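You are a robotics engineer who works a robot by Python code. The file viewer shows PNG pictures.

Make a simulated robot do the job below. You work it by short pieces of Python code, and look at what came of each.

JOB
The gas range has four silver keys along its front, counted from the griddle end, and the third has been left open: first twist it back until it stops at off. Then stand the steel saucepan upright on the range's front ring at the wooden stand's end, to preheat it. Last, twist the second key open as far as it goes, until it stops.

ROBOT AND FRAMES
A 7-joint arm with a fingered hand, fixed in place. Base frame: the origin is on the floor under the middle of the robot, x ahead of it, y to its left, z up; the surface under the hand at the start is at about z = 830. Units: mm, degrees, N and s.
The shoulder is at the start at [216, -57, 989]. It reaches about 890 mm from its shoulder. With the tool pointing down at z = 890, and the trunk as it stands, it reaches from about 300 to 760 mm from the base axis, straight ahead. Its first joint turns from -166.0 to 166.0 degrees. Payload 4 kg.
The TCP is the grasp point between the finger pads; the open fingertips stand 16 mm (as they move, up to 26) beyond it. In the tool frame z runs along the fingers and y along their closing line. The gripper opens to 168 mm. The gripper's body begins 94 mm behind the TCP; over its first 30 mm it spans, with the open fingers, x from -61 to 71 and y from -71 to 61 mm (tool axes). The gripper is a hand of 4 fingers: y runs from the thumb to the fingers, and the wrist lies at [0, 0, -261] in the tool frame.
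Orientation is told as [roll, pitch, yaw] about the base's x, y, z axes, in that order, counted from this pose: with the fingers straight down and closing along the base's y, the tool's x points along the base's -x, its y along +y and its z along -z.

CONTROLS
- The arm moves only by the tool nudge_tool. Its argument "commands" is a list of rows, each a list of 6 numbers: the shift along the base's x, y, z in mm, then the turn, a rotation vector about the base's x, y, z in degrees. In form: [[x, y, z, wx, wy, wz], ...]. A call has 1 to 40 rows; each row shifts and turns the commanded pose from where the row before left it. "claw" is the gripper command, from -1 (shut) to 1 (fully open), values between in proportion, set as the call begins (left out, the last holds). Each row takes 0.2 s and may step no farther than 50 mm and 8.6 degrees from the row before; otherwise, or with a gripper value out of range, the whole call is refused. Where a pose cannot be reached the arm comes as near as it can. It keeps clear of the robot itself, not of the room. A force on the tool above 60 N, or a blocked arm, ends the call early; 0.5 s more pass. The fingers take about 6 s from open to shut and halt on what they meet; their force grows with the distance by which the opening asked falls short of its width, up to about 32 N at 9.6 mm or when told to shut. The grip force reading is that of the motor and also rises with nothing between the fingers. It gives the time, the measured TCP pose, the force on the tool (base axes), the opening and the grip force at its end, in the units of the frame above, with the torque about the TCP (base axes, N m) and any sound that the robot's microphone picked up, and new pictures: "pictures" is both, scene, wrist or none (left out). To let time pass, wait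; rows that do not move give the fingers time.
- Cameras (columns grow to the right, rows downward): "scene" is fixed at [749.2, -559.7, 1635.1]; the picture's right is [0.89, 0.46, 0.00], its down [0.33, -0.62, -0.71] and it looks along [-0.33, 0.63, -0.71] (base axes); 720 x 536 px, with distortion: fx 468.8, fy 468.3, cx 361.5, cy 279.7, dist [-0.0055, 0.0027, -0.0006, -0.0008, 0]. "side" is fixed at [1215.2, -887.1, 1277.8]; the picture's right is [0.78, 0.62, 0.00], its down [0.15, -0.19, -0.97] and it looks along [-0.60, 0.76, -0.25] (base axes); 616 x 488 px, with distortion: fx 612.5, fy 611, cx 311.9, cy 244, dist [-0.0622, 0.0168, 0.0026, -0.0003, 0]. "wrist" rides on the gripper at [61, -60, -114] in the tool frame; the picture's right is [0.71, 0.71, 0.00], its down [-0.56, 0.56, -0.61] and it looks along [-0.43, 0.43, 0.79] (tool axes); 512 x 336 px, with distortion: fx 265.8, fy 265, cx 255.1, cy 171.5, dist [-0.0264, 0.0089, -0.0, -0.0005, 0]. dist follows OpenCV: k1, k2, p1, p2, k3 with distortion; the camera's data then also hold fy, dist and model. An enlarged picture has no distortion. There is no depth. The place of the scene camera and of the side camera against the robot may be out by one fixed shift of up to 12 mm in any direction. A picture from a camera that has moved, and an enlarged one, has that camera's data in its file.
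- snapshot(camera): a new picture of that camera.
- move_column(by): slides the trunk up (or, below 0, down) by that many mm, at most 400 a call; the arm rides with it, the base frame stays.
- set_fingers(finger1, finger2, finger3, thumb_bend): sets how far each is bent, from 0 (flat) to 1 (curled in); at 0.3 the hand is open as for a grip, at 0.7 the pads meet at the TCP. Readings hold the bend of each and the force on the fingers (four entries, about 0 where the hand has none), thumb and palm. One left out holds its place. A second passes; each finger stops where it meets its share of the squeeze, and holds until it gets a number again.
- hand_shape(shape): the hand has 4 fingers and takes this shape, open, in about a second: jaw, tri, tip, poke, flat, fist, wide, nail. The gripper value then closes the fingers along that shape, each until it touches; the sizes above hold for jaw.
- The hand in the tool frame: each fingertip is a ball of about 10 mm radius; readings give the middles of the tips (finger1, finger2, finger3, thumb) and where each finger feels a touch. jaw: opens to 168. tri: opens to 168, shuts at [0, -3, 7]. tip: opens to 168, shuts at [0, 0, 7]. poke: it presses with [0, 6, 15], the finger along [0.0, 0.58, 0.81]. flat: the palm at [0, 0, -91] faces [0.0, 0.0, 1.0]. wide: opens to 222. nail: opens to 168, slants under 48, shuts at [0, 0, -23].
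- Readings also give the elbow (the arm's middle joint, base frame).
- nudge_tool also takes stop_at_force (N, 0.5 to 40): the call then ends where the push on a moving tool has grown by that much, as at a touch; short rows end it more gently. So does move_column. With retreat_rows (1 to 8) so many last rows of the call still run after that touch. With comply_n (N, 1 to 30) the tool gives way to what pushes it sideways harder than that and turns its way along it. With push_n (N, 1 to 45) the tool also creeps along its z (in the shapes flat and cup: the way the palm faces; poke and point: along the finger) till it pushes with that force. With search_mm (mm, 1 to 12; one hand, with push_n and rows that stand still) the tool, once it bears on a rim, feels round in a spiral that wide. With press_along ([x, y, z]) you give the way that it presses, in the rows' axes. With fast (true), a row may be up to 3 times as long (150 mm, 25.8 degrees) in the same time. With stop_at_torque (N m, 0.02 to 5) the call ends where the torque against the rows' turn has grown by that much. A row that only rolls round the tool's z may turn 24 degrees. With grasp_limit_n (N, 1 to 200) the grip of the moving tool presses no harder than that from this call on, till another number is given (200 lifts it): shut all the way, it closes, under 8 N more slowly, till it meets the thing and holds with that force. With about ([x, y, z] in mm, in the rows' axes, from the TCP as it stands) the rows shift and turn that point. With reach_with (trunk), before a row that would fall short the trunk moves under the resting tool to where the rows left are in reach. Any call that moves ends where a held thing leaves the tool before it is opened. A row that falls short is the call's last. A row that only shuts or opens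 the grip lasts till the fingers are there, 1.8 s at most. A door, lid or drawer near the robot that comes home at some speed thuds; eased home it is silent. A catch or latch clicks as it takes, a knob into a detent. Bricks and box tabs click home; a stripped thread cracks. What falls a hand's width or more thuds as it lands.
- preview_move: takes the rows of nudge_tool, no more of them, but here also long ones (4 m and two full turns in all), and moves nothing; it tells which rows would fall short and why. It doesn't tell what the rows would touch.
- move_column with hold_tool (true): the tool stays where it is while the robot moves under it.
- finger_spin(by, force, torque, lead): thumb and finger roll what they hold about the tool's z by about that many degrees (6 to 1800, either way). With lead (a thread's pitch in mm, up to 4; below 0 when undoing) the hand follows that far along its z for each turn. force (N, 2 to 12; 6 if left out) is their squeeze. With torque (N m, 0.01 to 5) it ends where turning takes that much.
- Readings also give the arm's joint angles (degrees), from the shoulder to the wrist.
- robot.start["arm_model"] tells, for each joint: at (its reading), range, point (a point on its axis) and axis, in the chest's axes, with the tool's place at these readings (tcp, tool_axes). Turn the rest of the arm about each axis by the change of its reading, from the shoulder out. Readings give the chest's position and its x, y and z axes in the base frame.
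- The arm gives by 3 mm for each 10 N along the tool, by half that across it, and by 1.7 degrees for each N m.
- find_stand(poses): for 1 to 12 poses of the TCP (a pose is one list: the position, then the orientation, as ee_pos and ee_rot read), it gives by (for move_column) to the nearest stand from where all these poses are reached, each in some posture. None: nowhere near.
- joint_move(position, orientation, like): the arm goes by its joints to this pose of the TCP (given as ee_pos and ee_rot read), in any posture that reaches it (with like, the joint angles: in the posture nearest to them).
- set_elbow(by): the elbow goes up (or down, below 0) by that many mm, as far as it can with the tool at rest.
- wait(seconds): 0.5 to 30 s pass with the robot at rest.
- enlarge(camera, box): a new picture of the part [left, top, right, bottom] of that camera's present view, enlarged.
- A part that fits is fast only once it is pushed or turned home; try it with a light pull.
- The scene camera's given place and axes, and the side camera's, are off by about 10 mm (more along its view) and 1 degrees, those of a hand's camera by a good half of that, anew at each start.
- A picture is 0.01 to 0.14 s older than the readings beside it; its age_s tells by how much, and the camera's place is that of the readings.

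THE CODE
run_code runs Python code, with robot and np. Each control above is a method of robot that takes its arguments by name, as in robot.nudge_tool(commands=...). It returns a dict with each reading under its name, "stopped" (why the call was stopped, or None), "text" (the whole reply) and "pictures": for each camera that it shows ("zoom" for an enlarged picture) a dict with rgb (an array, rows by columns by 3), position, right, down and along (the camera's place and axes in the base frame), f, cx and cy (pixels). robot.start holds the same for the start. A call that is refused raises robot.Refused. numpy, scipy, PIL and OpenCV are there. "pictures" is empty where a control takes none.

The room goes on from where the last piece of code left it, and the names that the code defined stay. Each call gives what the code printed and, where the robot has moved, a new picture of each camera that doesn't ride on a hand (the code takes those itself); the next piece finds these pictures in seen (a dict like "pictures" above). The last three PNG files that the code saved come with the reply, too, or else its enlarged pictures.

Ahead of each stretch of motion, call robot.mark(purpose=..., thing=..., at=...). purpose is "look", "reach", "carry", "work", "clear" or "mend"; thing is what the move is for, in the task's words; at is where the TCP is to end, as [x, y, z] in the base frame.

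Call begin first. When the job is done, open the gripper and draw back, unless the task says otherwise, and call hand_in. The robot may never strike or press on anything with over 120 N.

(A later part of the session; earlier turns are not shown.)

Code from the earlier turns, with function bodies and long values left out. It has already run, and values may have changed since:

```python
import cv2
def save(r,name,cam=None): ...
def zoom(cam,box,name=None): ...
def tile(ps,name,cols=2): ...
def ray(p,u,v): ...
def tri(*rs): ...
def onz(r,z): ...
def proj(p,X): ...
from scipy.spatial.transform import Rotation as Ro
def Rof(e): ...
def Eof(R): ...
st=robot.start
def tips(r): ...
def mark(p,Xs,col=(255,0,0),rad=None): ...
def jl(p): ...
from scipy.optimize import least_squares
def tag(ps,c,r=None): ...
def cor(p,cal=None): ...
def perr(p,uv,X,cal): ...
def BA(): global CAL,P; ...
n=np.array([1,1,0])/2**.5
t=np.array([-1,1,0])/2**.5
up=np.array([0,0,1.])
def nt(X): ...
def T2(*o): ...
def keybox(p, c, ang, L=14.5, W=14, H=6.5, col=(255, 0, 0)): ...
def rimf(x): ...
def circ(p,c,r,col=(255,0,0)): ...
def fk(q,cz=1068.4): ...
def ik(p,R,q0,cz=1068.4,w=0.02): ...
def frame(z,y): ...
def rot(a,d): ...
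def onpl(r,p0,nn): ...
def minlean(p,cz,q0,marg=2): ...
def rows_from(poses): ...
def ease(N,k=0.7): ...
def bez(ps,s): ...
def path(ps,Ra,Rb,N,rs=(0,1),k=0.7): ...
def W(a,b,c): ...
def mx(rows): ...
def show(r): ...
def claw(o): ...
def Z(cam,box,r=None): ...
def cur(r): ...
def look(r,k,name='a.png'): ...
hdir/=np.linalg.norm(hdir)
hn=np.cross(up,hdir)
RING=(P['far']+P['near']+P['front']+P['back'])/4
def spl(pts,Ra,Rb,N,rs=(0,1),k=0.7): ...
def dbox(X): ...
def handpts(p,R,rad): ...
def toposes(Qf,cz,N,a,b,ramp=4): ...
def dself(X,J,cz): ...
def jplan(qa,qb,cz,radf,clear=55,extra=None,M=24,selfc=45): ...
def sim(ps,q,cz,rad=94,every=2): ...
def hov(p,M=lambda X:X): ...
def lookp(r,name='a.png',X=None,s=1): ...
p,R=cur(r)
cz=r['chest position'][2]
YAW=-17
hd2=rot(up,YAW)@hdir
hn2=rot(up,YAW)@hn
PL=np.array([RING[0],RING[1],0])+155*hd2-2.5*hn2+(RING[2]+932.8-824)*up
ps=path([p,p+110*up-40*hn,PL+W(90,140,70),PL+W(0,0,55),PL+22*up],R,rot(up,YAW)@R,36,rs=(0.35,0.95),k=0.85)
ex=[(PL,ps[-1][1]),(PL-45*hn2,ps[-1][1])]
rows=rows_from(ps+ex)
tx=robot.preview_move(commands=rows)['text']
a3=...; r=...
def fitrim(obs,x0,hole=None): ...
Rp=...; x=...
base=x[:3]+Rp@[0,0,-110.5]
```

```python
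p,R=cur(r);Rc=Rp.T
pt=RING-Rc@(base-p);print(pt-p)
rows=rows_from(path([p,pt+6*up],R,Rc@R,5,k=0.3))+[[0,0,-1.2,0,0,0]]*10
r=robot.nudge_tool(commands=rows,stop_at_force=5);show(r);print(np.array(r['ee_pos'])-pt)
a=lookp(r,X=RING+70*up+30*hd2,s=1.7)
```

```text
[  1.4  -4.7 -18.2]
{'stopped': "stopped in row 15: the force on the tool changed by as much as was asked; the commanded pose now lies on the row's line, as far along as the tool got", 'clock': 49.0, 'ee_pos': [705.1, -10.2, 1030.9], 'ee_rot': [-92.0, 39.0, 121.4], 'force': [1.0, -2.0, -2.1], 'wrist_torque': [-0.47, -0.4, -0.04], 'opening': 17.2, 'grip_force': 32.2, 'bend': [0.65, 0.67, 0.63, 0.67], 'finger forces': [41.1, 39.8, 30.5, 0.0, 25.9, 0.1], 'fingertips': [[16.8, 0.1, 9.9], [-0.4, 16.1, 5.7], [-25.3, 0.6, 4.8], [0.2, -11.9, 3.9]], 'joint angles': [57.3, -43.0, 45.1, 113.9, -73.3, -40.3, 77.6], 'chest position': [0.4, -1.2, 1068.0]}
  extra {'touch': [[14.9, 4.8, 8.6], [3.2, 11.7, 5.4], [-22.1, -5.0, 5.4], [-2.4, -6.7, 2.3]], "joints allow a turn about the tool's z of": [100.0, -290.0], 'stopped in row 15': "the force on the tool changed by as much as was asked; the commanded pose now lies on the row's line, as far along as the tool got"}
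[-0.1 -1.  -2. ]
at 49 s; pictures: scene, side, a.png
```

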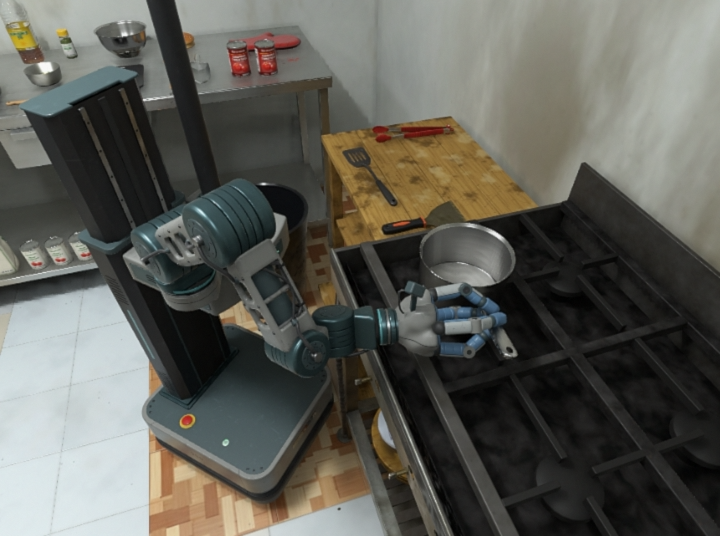

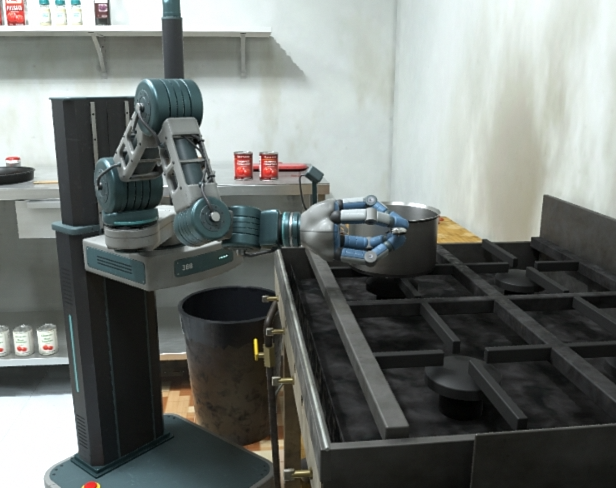

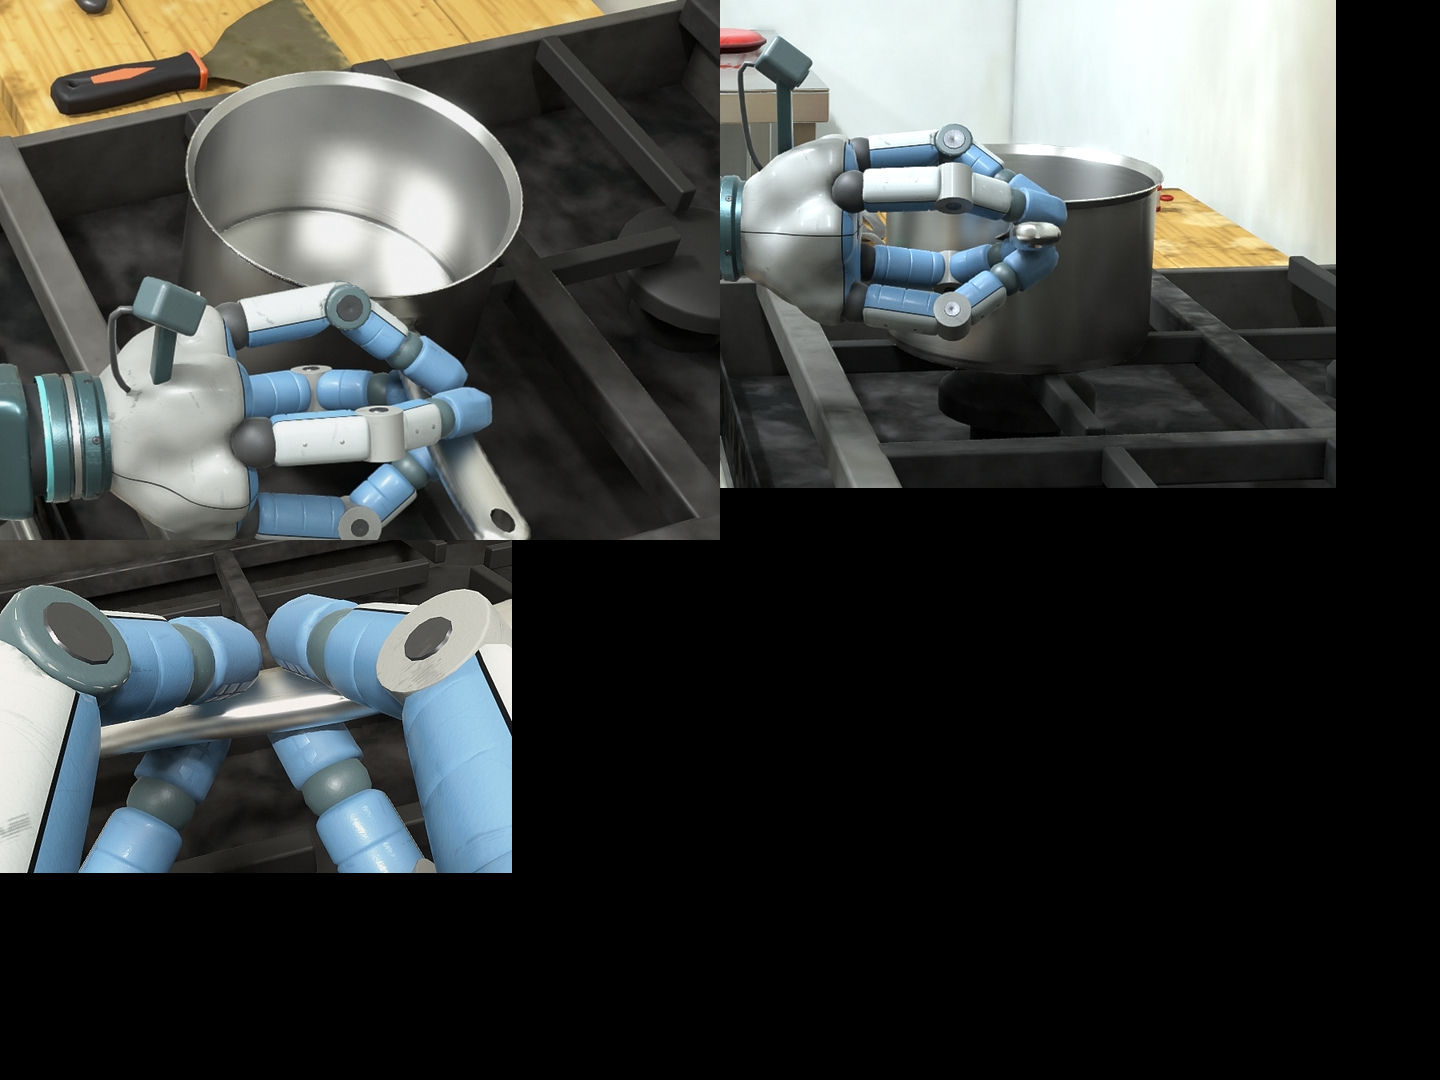

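```python
p,R=cur(r)
robot.mark(purpose='clear',thing='steel saucepan',at=[float(x) for x in p-60*hn2])
r=robot.nudge_tool(commands=[[0]*6]*10,claw=claw(88));show(r)
if r['opening']>75 and max(r['finger forces'])<1:
    r=robot.nudge_tool(commands=[[*(-d*hn2),0,0,0] for d in(7,13,18,14,8)]);show(r)
a4=lookp(r,X=RING+70*up+40*hd2,s=1.8)
```

```text
{'stopped': None, 'clock': 52.8, 'ee_pos': [707.1, -10.5, 1030.5], 'ee_rot': [-92.1, 38.7, 121.4], 'force': [-0.2, 0.0, 1.0], 'wrist_torque': [0.0, 0.04, -0.02], 'opening': 88.1, 'grip_force': 0.0, 'bend': [0.49, 0.49, 0.49, 0.49], 'finger forces': [0.1, 0.0, 0.0, 0.1, 0.0, 0.0], 'fingertips': [[54.4, -0.4, 6.3], [0.2, 53.0, 7.2], [-54.4, 0.5, 7.1], [0.1, -53.3, 5.7]], 'joint angles': [57.1, -42.8, 45.4, 113.7, -73.4, -40.3, 77.8], 'chest position': [0.2, -1.1, 1068.0]}
  extra {'mean force': [-0.14, 0.16, -0.45], "joints allow a turn about the tool's z of": [100.0, -290.0]}
{'stopped': None, 'clock': 54.2, 'ee_pos': [653.4, -42.1, 1029.8], 'ee_rot': [-92.0, 39.2, 121.4], 'force': [-0.2, 0.0, -0.7], 'wrist_torque': [0.02, -0.03, 0.0], 'opening': 88.1, 'grip_force': 0.2, 'bend': [0.49, 0.49, 0.49, 0.49], 'finger forces': [0.0, 0.0, 0.1, 0.1, 0.0, 0.0], 'fingertips': [[54.4, -0.4, 6.3], [0.2, 53.0, 7.2], [-54.4, 0.5, 7.1], [0.1, -53.3, 5.7]], 'joint angles': [75.3, -59.0, 45.2, 114.5, -75.1, -38.6, 75.8], 'chest position': [0.2, -1.2, 1067.8]}
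  extra {"joints allow a turn about the tool's z of": [100.0, -280.0]}
at 54 s; pictures: scene, side, a.png
```

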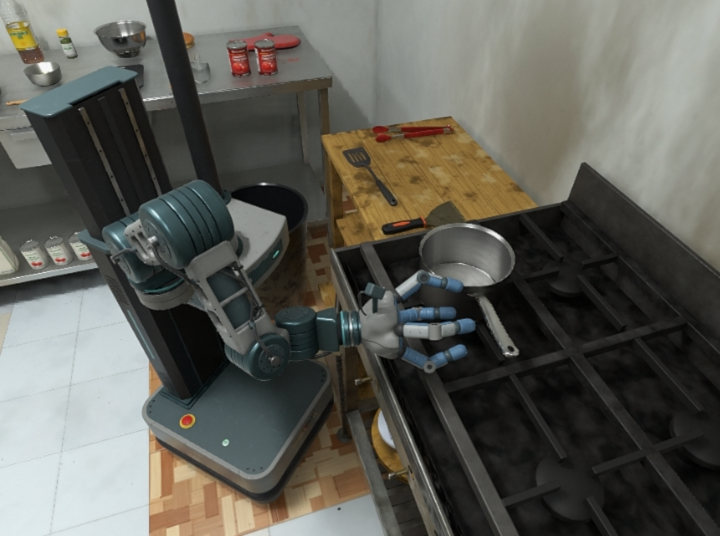

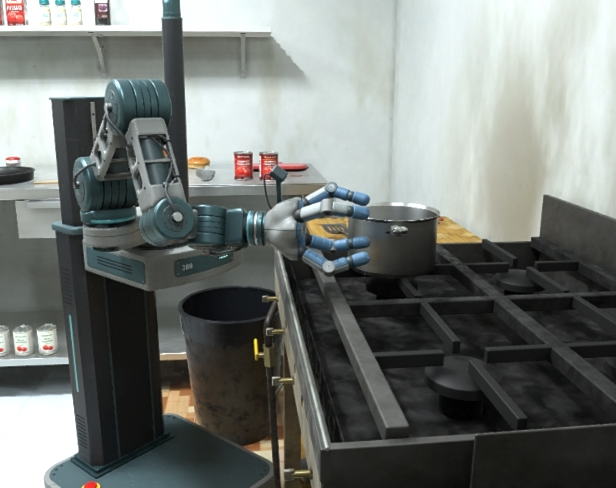

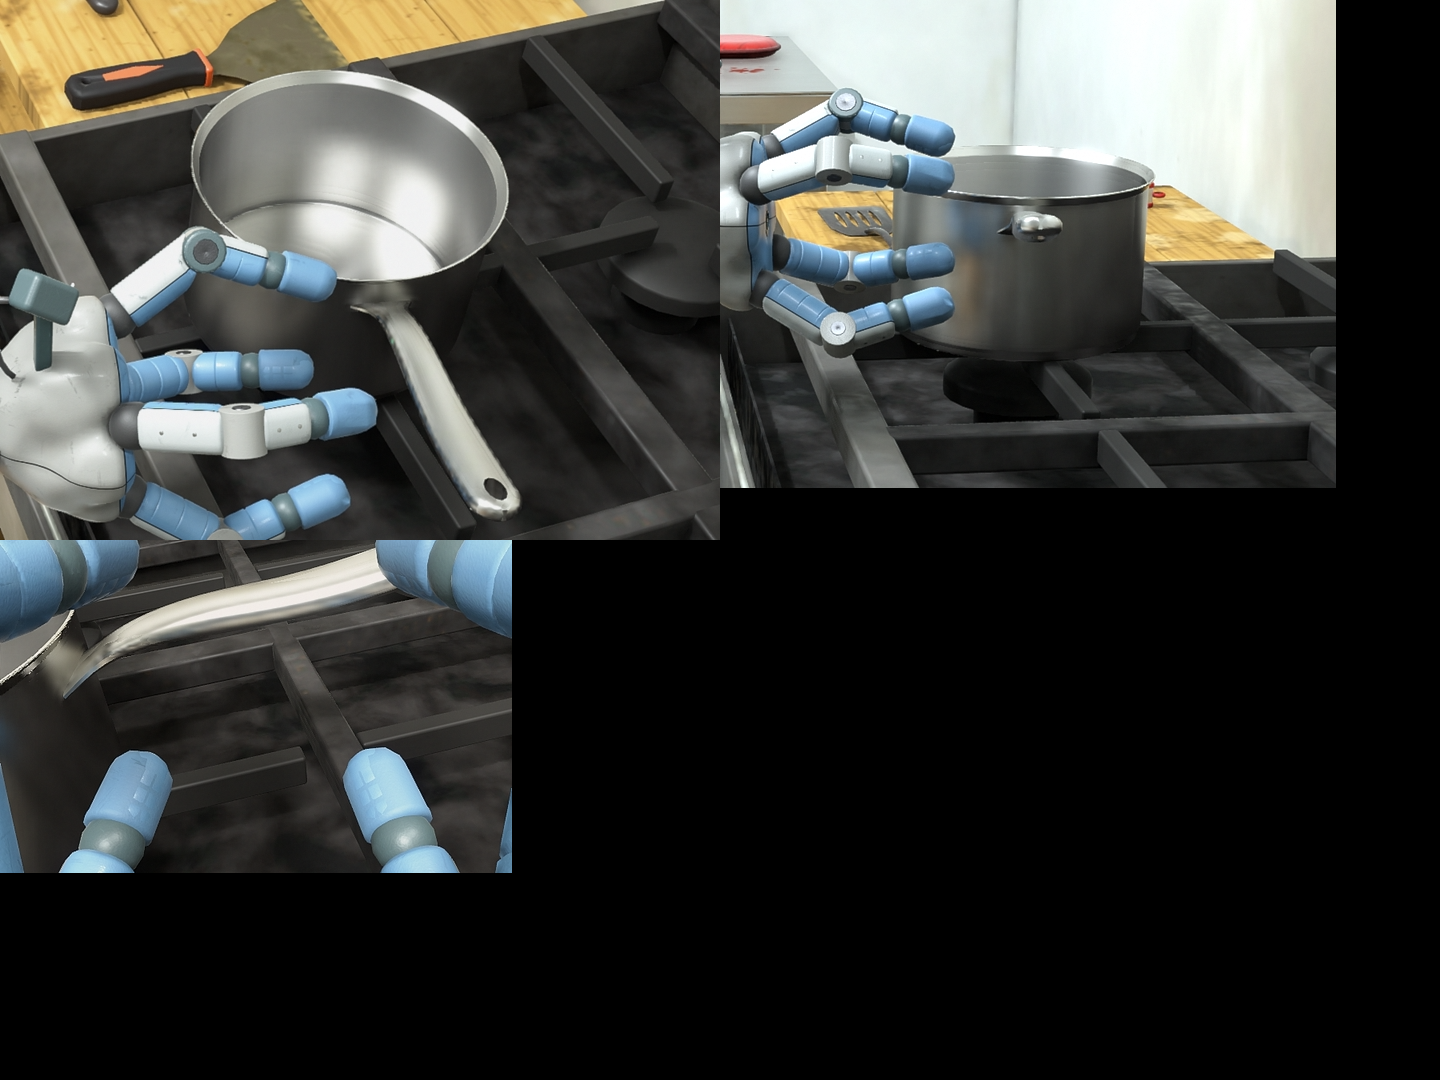

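```python
x,Rp=fitrim([(a4[0],[(191,160),(320,70),(508,192),(380,282),(235,92),(430,93),(485,135),(480,246),(440,272),(215,220)]),(a4[1],[(434,178),(290,145),(370,152),(330,201),(400,194),(260,198)])],[*RING[:2],1030,0,0,0],[(a4[0],(496,488))])
print('offset from ring',x[:3]-RING)
sc=dict(st['pictures']['scene']);sc['cam']='scene';sd=dict(st['pictures']['side']);sd['cam']='side'
X,e=T2((sc,(287,218)),(sd,(242,235)));print('chest corner',X,nt(X),e)
cz=r['chest position'][2];DZ=170
k2=P['k2']+W(0,1.0,-0.3)
Rk2=rot(up,-5)@frame(n,-t);Rpre=rot(up,-7)@frame(n,-t)
g2=k2-7.7*Rk2[:,2];pre2=k2-45*Rpre[:,2]
print(nt(g2),nt(pre2))
for pp,RR in((g2,Rk2),(pre2,Rpre)): print(ik(pp,RR,np.array([95,-50,85,30,-80,0,55.]),cz-DZ))
p,R=cur(r)
mid=W(375,-570,1050);w=Ro.from_matrix(Rpre@R.T).as_rotvec();Rm_=Ro.from_rotvec(w*0.1).as_matrix()@R
psA=path([p,W(400,-505,1035),mid],R,Rm_,6)
psB=path([mid,W(300,-620,1060),W(240,-625,1040),pre2+DZ*up],Rm_,Rpre,22,rs=(0.1,1))
sim(psA+psB[1:],r['joint angles'],cz,rad=124);print(mx(rows_from(psA+psB[1:])))
print(robot.preview_move(commands=rows_from(psA+psB[1:]+[(g2+DZ*up,Rk2),(g2+DZ*up,rot(Rk2[:,2],-110)@Rk2)]))['text'])
```

```text
[ 618.8  127.1 1028.8    0.8    0.8    1.3] [ 0.  -0.3 -0.7  0.9 -1.3 -0.2  0.2  0.3 -1.8  0.2  0.1 -0.6  0.3 -1.4  0.2  0.3 -0.7 -0.1 -1.3]
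offset from ring [ -3.5  -0.8 110.3]
chest corner [147.  189.4 896.5] [237.9  30.  896.5] [1.7, 1.7]
[ 276.2 -629.4  825.1] [ 239.2 -624.6  825.1]
(array([100. , -59.2,  81.7,  36.9, -81.9,  -4.4,  61.7]), np.float64(0.004211626372938111))
(array([106.5, -62.5,  80.7,  39.4, -83.1,  -4. ,  60.1]), np.float64(0.006286579485559833))
0 [ 432.3 -491.8 1029.8] [ 75.5 -58.9  45.3 114.4 -75.2 -38.4  75.6] 0.0 hand 1 self 290 arm [287, 325, 162, 97]
2 [ 414.7 -503.3 1033.5] [ 77.7 -57.8  45.3 113.2 -76.1 -35.1  74.7] 0.0 hand 7 self 287 arm [292, 335, 181, 113]
4 [ 389.6 -537.5 1042.3] [ 78.9 -53.2  46.  107.5 -76.5 -28.4  76.6] 0.0 hand 19 self 298 arm [295, 348, 209, 139]
6 [ 375. -570. 1050.] [ 78.2 -48.4  47.5 100.8 -76.5 -23.6  79.9] 0.0 hand 29 self 317 arm [294, 353, 226, 156]
8 [ 365.3 -576.3 1051.1] [ 78.7 -47.4  47.9  99.7 -77.1 -22.2  80.3] 0.0 hand 30 self 318 arm [295, 356, 235, 165]
10 [ 349.7 -585.6 1052.3] [ 79.7 -45.9  48.7  97.6 -78.2 -19.9  80.3] 0.0 hand 32 self 318 arm [297, 362, 250, 179]
12 [ 330.2 -595.9 1052.4] [ 81.2 -44.6  50.4  94.1 -79.7 -16.8  76.9] 0.0 hand 25 self 319 arm [301, 368, 268, 196]
14 [ 309.2 -605.4 1050.6] [ 82.7 -43.1  52.6  90.  -81.5 -13.6  72.7] 0.0 hand 16 self 320 arm [304, 374, 287, 215]
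16 [ 288.7 -613.2 1046.3] [ 84.1 -41.7  55.1  85.9 -83.2 -10.6  67.9] 0.0 hand 5 self 320 arm [307, 379, 304, 232]
18 [ 270.7 -618.7 1039.4] [ 88.1 -44.3  58.8  79.3 -84.   -8.5  64.5] 0.0 hand 6 self 319 arm [316, 382, 320, 247]
20 [ 256.6 -622.  1030.3] [ 93.8 -49.6  63.6  70.4 -84.   -7.2  62.5] 0.0 hand 22 self 317 arm [327, 382, 331, 258]
22 [ 247.1 -623.8 1020. ] [ 98.2 -53.7  68.3  62.  -84.   -6.   60.5] 0.0 hand 34 self 315 arm [335, 379, 338, 265]
24 [ 241.8 -624.4 1009.6] [101.  -56.4  72.4  55.2 -84.   -5.1  58.5] 0.0 hand 42 self 313 arm [340, 376, 342, 268]
26 [ 239.6 -624.6 1000.8] [102.4 -57.7  75.3  50.7 -84.   -4.5  56.5] 0.0 hand 46 self 311 arm [342, 372, 342, 268]
28 [ 239.2 -624.6  995.1] [102.8 -58.1  76.9  48.4 -84.   -4.2  54.9] 0.0 hand 47 self 306 arm [342, 370, 342, 268]
(np.float64(23.5), np.float64(3.1))
every row is in reach
fingertips at the last pose, as now bent (base frame): [[614.0, -206.0, 977.0], [635.0, -231.0, 1045.0], [679.0, -284.0, 1014.0], [658.0, -260.0, 945.0]]
at 54 s; pictures: scene, side, a.png
```

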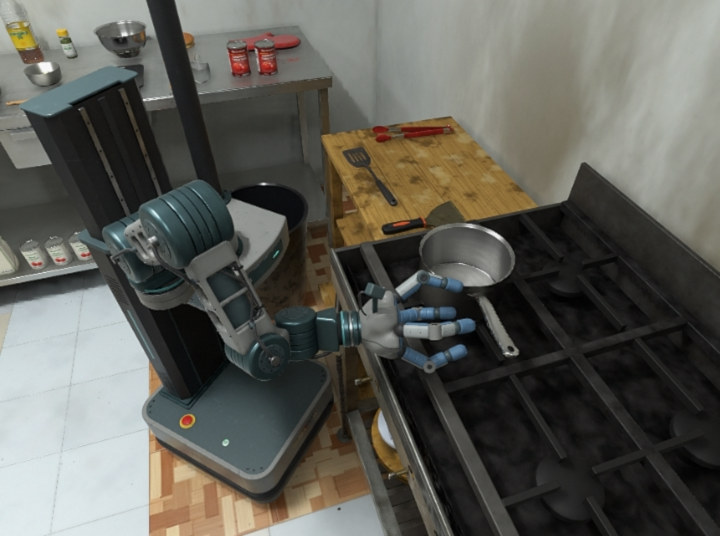

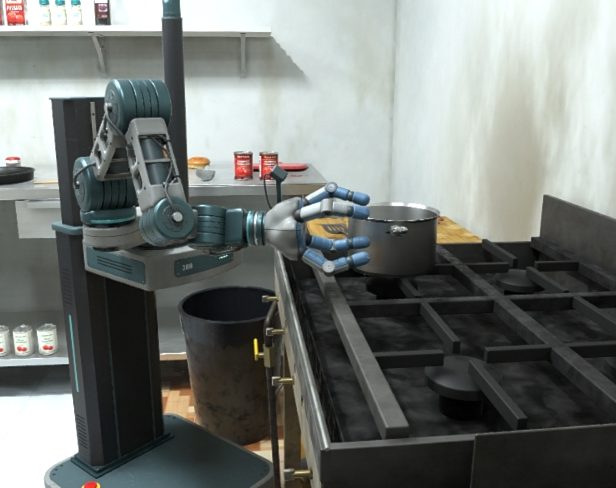

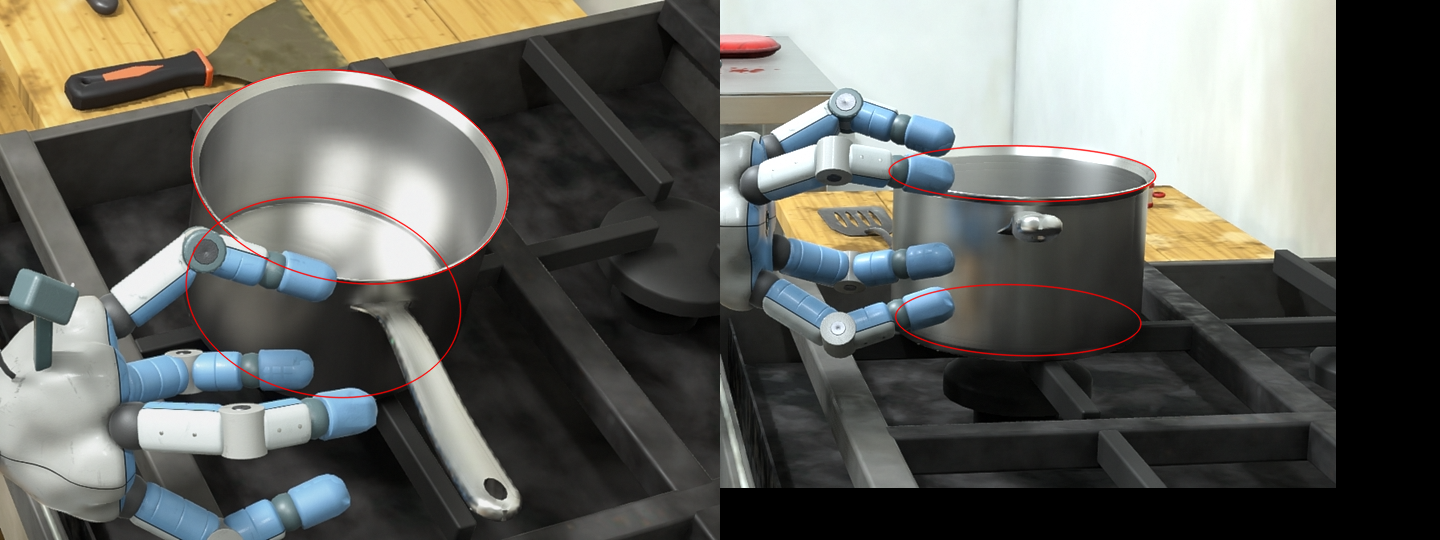

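```python
psB=path([mid,W(300,-620,1062),W(240,-625,1045),pre2+DZ*up],Rm_,Rpre,23,rs=(0.35,1))
print(min(min(dbox(pp+RR@v)-12 for v in([124,0,-12],[-124,0,-12],[0,70,12],[0,-70,12])) for pp,RR in psB),mx(rows_from(psB)))
tx=robot.preview_move(commands=rows_from(psA+psB[1:]))['text'];print(tx)
if tx.startswith('every'):
    robot.mark(purpose='reach',thing='second key',at=[float(x) for x in g2])
    r=robot.nudge_tool(commands=rows_from(psA))
    r=robot.hand_shape(shape='tip')
    r=robot.nudge_tool(commands=rows_from(psB),claw=claw(22));show(r)
    if r['stopped'] is None and nt(r['ee_pos'])[0]<244:
        r=robot.move_column(by=-DZ);show(r);print(nt(r['ee_pos']))
        a5=look(r,'k2');r5=r
        a5[2]=Z('wrist',[190,90,330,200],r)
        tile([mark(mark(cor(p),[P['k2'],P['n2']]),tips(r),(0,255,0),10) for p in a5],'a.png')
```

```text
22.558393210298497 (np.float64(11.1), np.float64(4.1))
every row is in reach
fingertips at the last pose, as now bent (base frame): [[617.0, -268.0, 1049.0], [650.0, -310.0, 995.0], [617.0, -269.0, 941.0], [584.0, -227.0, 995.0]]
{'stopped': None, 'clock': 62.0, 'ee_pos': [611.2, -273.2, 995.2], 'ee_rot': [38.3, 89.5, -103.7], 'force': [-0.3, 0.8, 0.4], 'wrist_torque': [0.0, 0.0, -0.01], 'opening': 22.5, 'grip_force': 0.0, 'bend': [0.05, 0.65, 0.04, 0.65], 'finger forces': [0.0, 0.1, 0.0, 0.0, 0.1, 0.0], 'fingertips': [[123.5, 0.1, -13.7], [0.4, 19.5, 6.0], [-124.7, 0.2, -12.3], [-0.1, -21.2, 6.8]], 'joint angles': [102.6, -58.1, 75.8, 50.4, -83.6, -4.2, 53.8], 'chest position': [-0.4, -0.6, 1067.7]}
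  extra {"joints allow a turn about the tool's z of": [120.0, -250.0]}
{'stopped': None, 'clock': 64.5, 'ee_pos': [611.4, -272.4, 824.3], 'ee_rot': [30.7, 89.5, -111.4], 'force': [0.1, -0.4, 0.5], 'wrist_torque': [0.0, -0.03, 0.01], 'opening': 22.5, 'grip_force': 0.0, 'bend': [0.05, 0.65, 0.04, 0.65], 'finger forces': [0.1, 0.0, 0.1, 0.0, 0.1, 0.0], 'fingertips': [[123.5, 0.1, -13.7], [0.4, 19.5, 6.0], [-124.7, 0.2, -12.3], [-0.1, -21.2, 6.8]], 'joint angles': [103.2, -58.8, 76.6, 49.0, -83.4, -4.2, 54.4], 'chest position': [0.6, 0.5, 901.0]}
[ 239.7 -624.9  824.3]
at 64 s; pictures: scene, side, a.png
```

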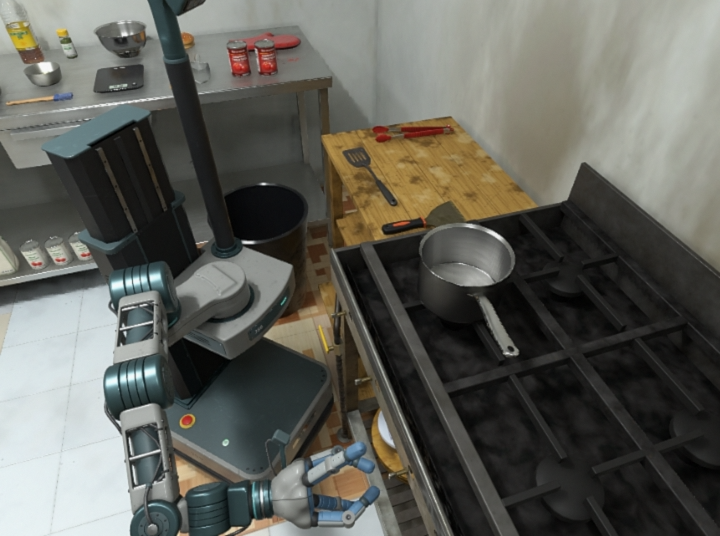

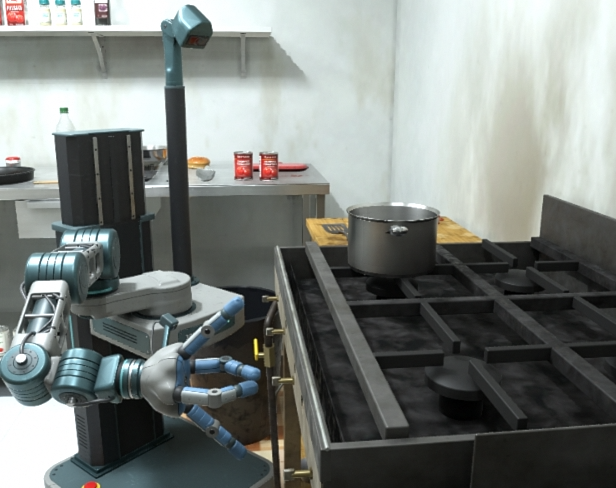

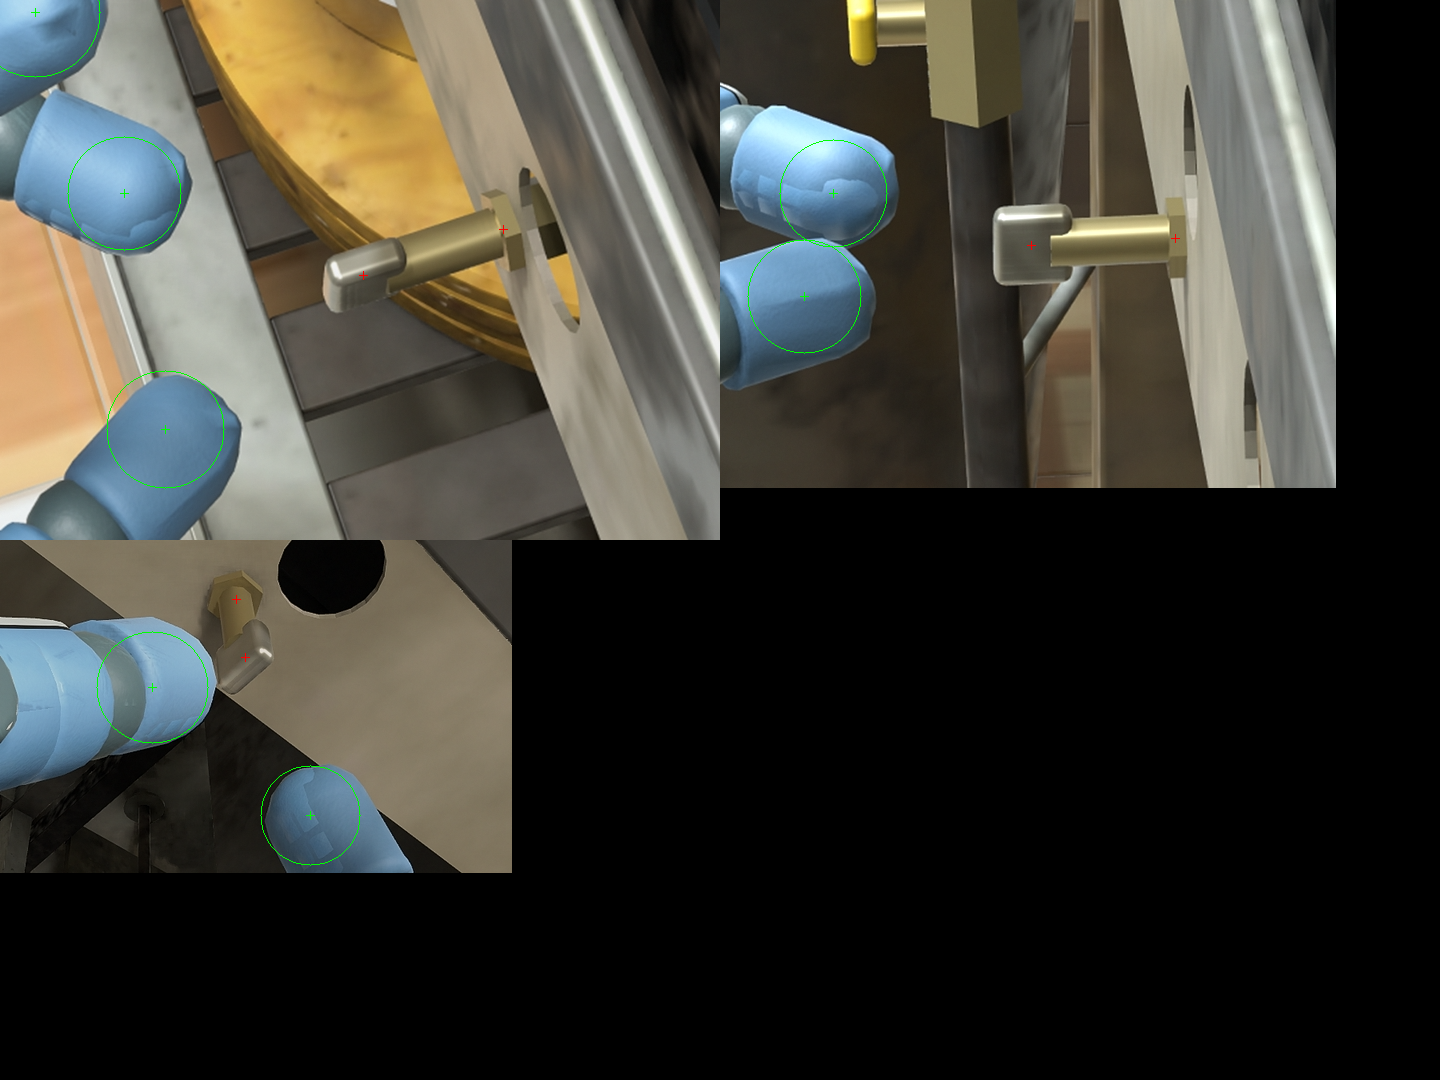

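```python
g2=P['k2']+W(0,0.5,-0.5)-8.2*Rk2[:,2]
p,R=cur(r);rows=rows_from(path([p,g2],R,Rk2,5))
print(robot.preview_move(commands=rows+[[0,0,0,*(-22*Rk2[:,2])]]*5)['text'])
r=robot.nudge_tool(commands=rows,claw=claw(16));show(r);print(nt(r['ee_pos']),nt(g2))
a=look(r,'k2')
```

```text
every row is in reach
fingertips at the last pose, as now bent (base frame): [[555.0, -170.0, 783.0], [640.0, -242.0, 844.0], [706.0, -348.0, 868.0], [650.0, -252.0, 806.0]]
{'stopped': None, 'clock': 66.0, 'ee_pos': [641.0, -251.6, 824.0], 'ee_rot': [150.5, 89.8, 10.4], 'force': [-0.1, 0.4, 0.1], 'wrist_torque': [0.0, 0.02, 0.01], 'opening': 15.3, 'grip_force': 0.0, 'bend': [0.04, 0.66, 0.05, 0.66], 'finger forces': [0.0, 0.0, 0.1, 0.0, 0.0, 0.0], 'fingertips': [[123.5, 0.1, -13.7], [-0.5, 17.9, 7.4], [-124.7, 0.2, -12.3], [0.3, -16.6, 6.9]], 'joint angles': [96.6, -55.2, 77.9, 46.6, -82.8, -5.1, 55.7], 'chest position': [0.6, 0.6, 900.9]}
  extra {"joints allow a turn about the tool's z of": [120.0, -250.0]}
[ 275.3 -631.2  824. ] [ 275.7 -629.8  824.9]
at 66 s; pictures: scene, side, a.png
```

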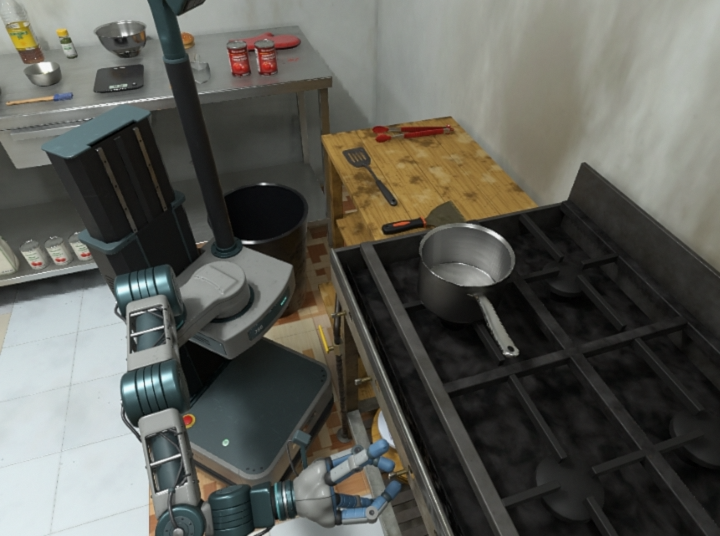

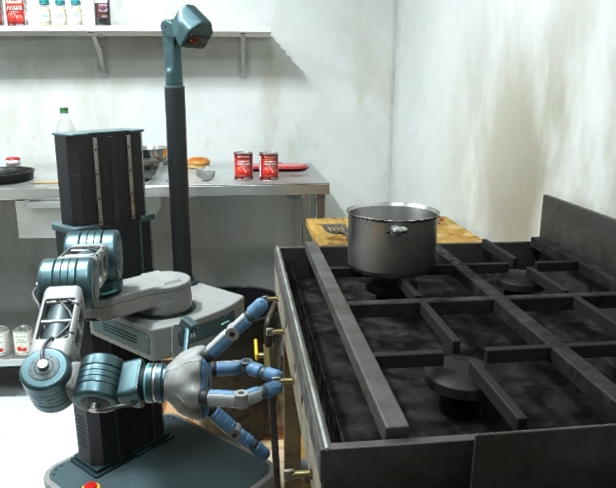

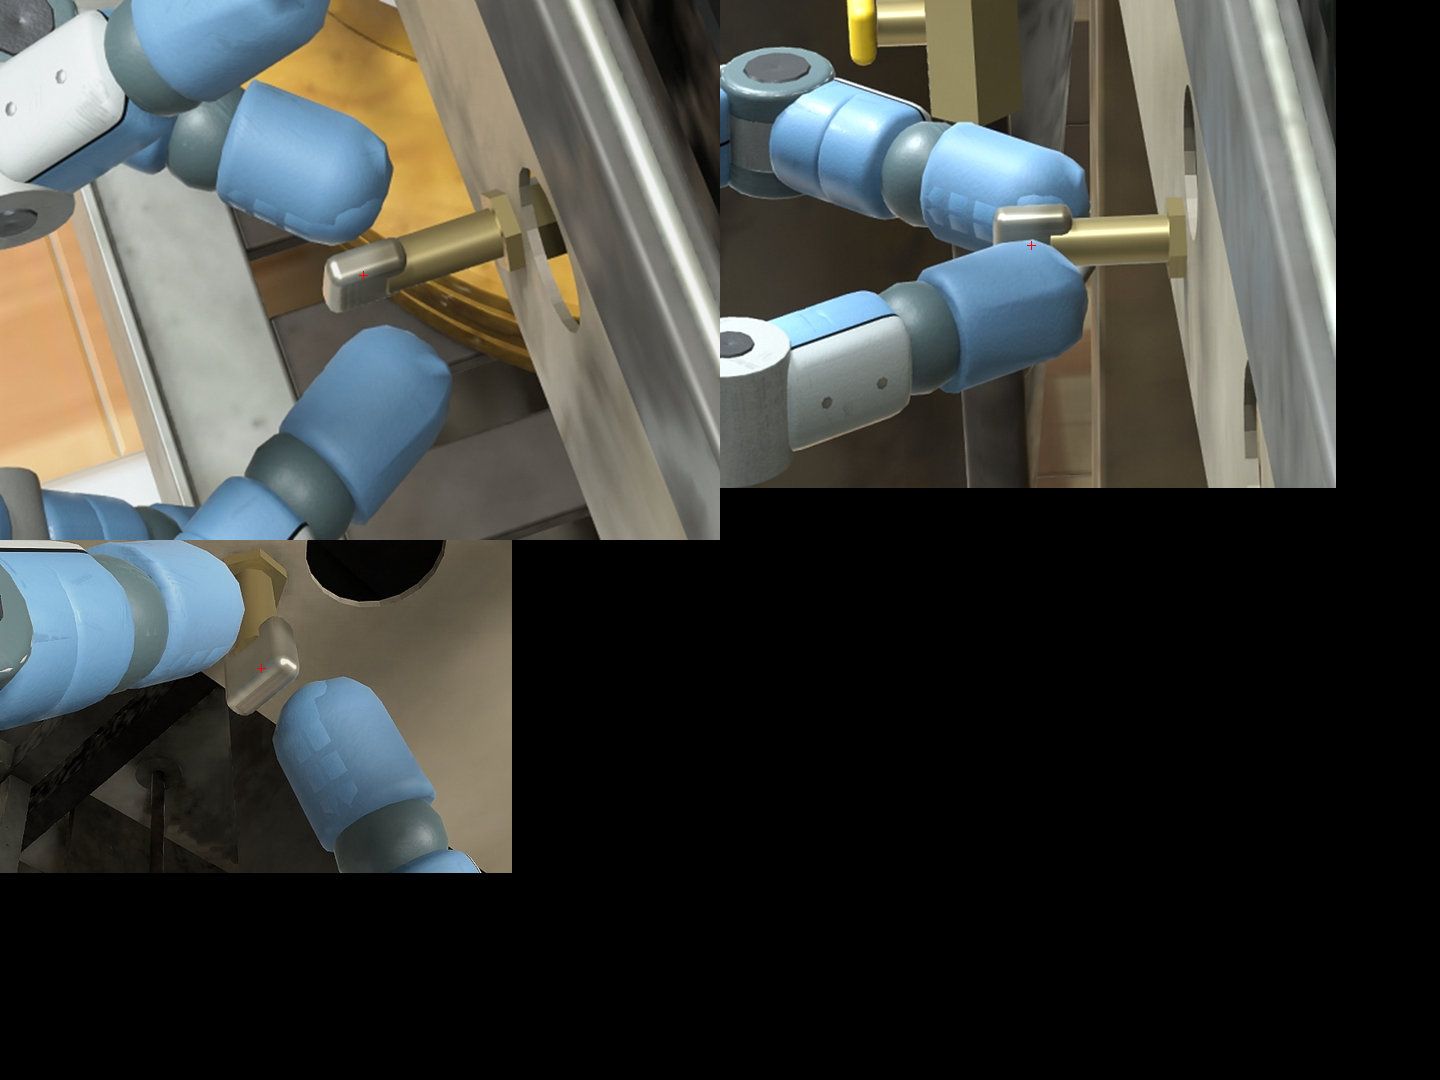

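```python
r=robot.nudge_tool(commands=[[*W(0.2,0.8,1.2),0,0,0]]+[[0]*6]*2,claw=-1,grasp_limit_n=22);show(r)
robot.mark(purpose='work',thing='second key',at=[float(x) for x in g2])
zt=Rk2[:,2]
if r['grip_force']>8:
    r=robot.nudge_tool(commands=[[0,0,0,*(-zt*5)]]*17+[[0,0,0,*(-zt*2.5)]]*8,stop_at_torque=0.2);show(r);print(np.array(r['wrist_torque'])@zt)
print('turned',Ro.from_matrix(Rof(r['ee_rot'])@Rk2.T).as_rotvec(degrees=True)@zt)
a=look(r,'k2')
```

```text
{'stopped': None, 'clock': 67.1, 'ee_pos': [640.6, -249.7, 826.4], 'ee_rot': [150.2, 89.8, 10.1], 'force': [0.1, -0.5, -0.1], 'wrist_torque': [0.01, -0.01, -0.01], 'opening': 4.4, 'grip_force': 22.4, 'bend': [0.08, 0.7, 0.09, 0.69], 'finger forces': [0.0, 17.6, 0.1, 0.0, 16.4, 0.0], 'fingertips': [[120.0, -0.3, -8.8], [0.2, 9.7, 6.0], [-119.5, -0.3, -8.9], [0.2, -9.3, 4.8]], 'joint angles': [96.9, -55.6, 77.6, 46.9, -82.7, -5.2, 55.7], 'chest position': [0.7, 0.6, 900.9]}
  extra {'mean force': [-0.07, -0.32, 0.28], 'touch': [None, [-0.8, 2.0, 6.7], None, [0.8, -3.4, 7.3]], "joints allow a turn about the tool's z of": [120.0, -250.0]}
{'stopped': None, 'clock': 72.5, 'ee_pos': [640.3, -249.5, 826.6], 'ee_rot': [90.2, -15.0, -49.5], 'force': [0.1, 0.2, 1.0], 'wrist_torque': [0.09, -0.05, 0.01], 'opening': 4.2, 'grip_force': 22.2, 'bend': [0.27, 0.7, 0.27, 0.69], 'finger forces': [0.0, 20.2, 0.0, 0.0, 19.9, 0.0], 'fingertips': [[96.8, 0.3, 5.1], [-0.4, 9.9, 6.0], [-97.0, 0.2, 4.9], [-0.6, -9.4, 5.5]], 'joint angles': [102.8, -62.5, 92.2, 14.1, -81.1, -2.8, -31.0], 'chest position': [0.6, 0.6, 900.5]}
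  extra {'touch': [None, [0.1, 2.5, 7.8], None, [0.3, -3.4, 7.3]], "joints allow a turn about the tool's z of": [220.0, -140.0]}
0.03680461939638105
turned -104.99813039812277
at 72 s; pictures: scene, side, a.png
```

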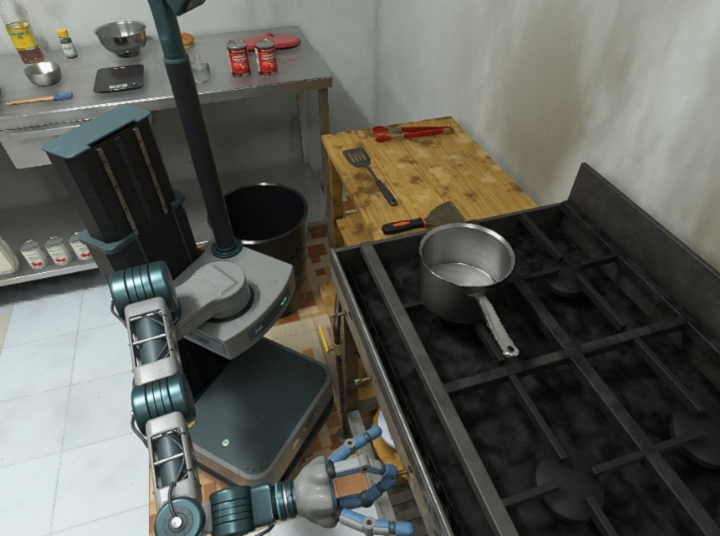

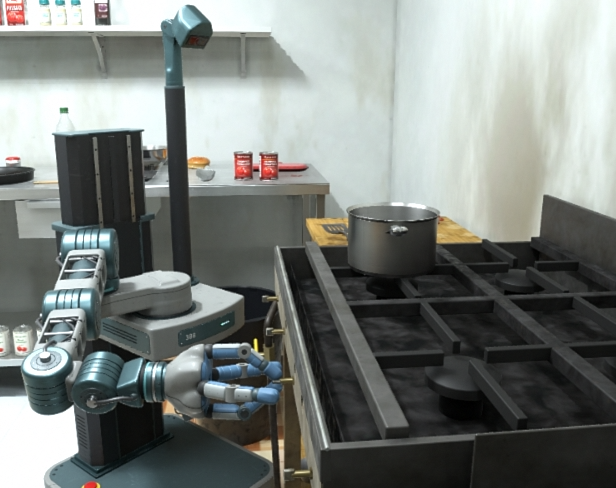

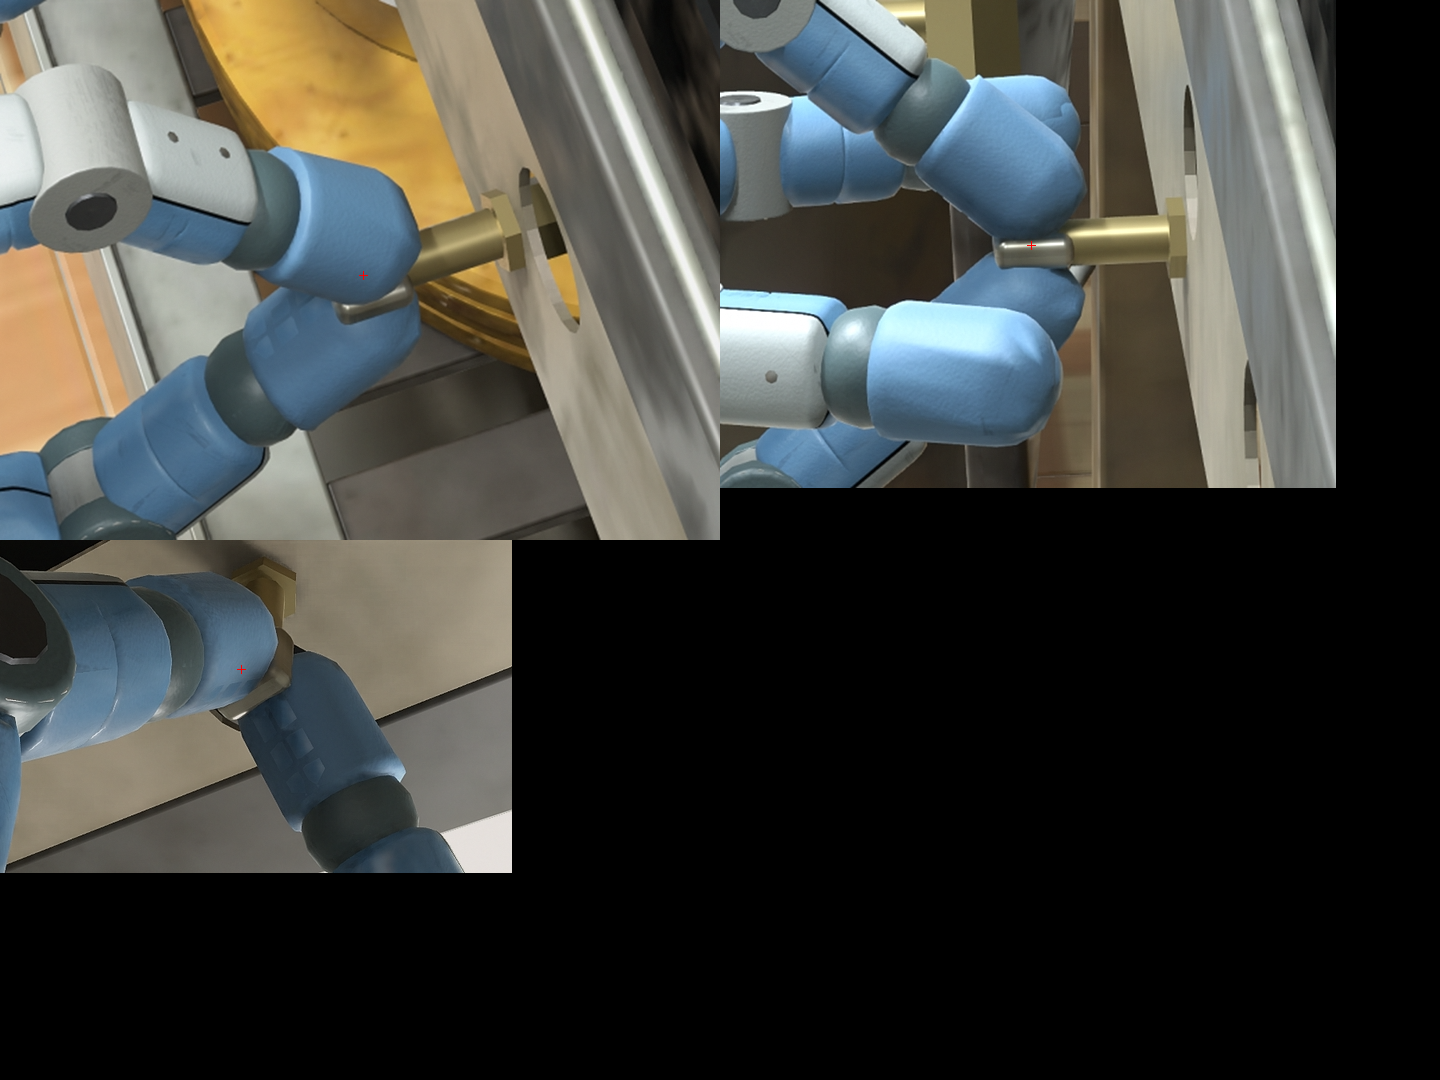

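```python
aprev=a
r=robot.nudge_tool(commands=[[0,0,0,*(-zt*2.5)]]*5,stop_at_torque=0.12);show(r);print(np.array(r['wrist_torque'])@zt)
print('turned',Ro.from_matrix(Rof(r['ee_rot'])@Rk2.T).as_rotvec(degrees=True)@zt)
a=look(r,'k2')
tile([keybox(p,P['k2'],-90,13.5,13,6) for p in aprev[:2]+a[:2]],'b.png')
```

```text
{'stopped': None, 'clock': 73.7, 'ee_pos': [640.2, -249.4, 826.6], 'ee_rot': [89.9, -27.4, -49.4], 'force': [-0.4, 0.2, -0.7], 'wrist_torque': [0.05, -0.04, 0.07], 'opening': 4.2, 'grip_force': 21.7, 'bend': [0.27, 0.71, 0.27, 0.69], 'finger forces': [0.0, 20.3, 0.0, 0.0, 20.4, 0.1], 'fingertips': [[96.8, 0.3, 5.1], [-0.4, 9.9, 6.0], [-97.0, 0.2, 4.9], [-0.6, -9.4, 5.5]], 'joint angles': [102.6, -62.3, 92.1, 14.9, -81.1, -2.6, -44.2], 'chest position': [-0.5, -1.0, 902.9]}
  extra {'touch': [None, [-0.3, 3.0, 8.5], None, [0.1, -3.8, 6.7]], "joints allow a turn about the tool's z of": [240.0, -130.0]}
0.01259071776848733
turned -117.39937262685494
at 74 s; pictures: scene, side, a.png, b.png
```

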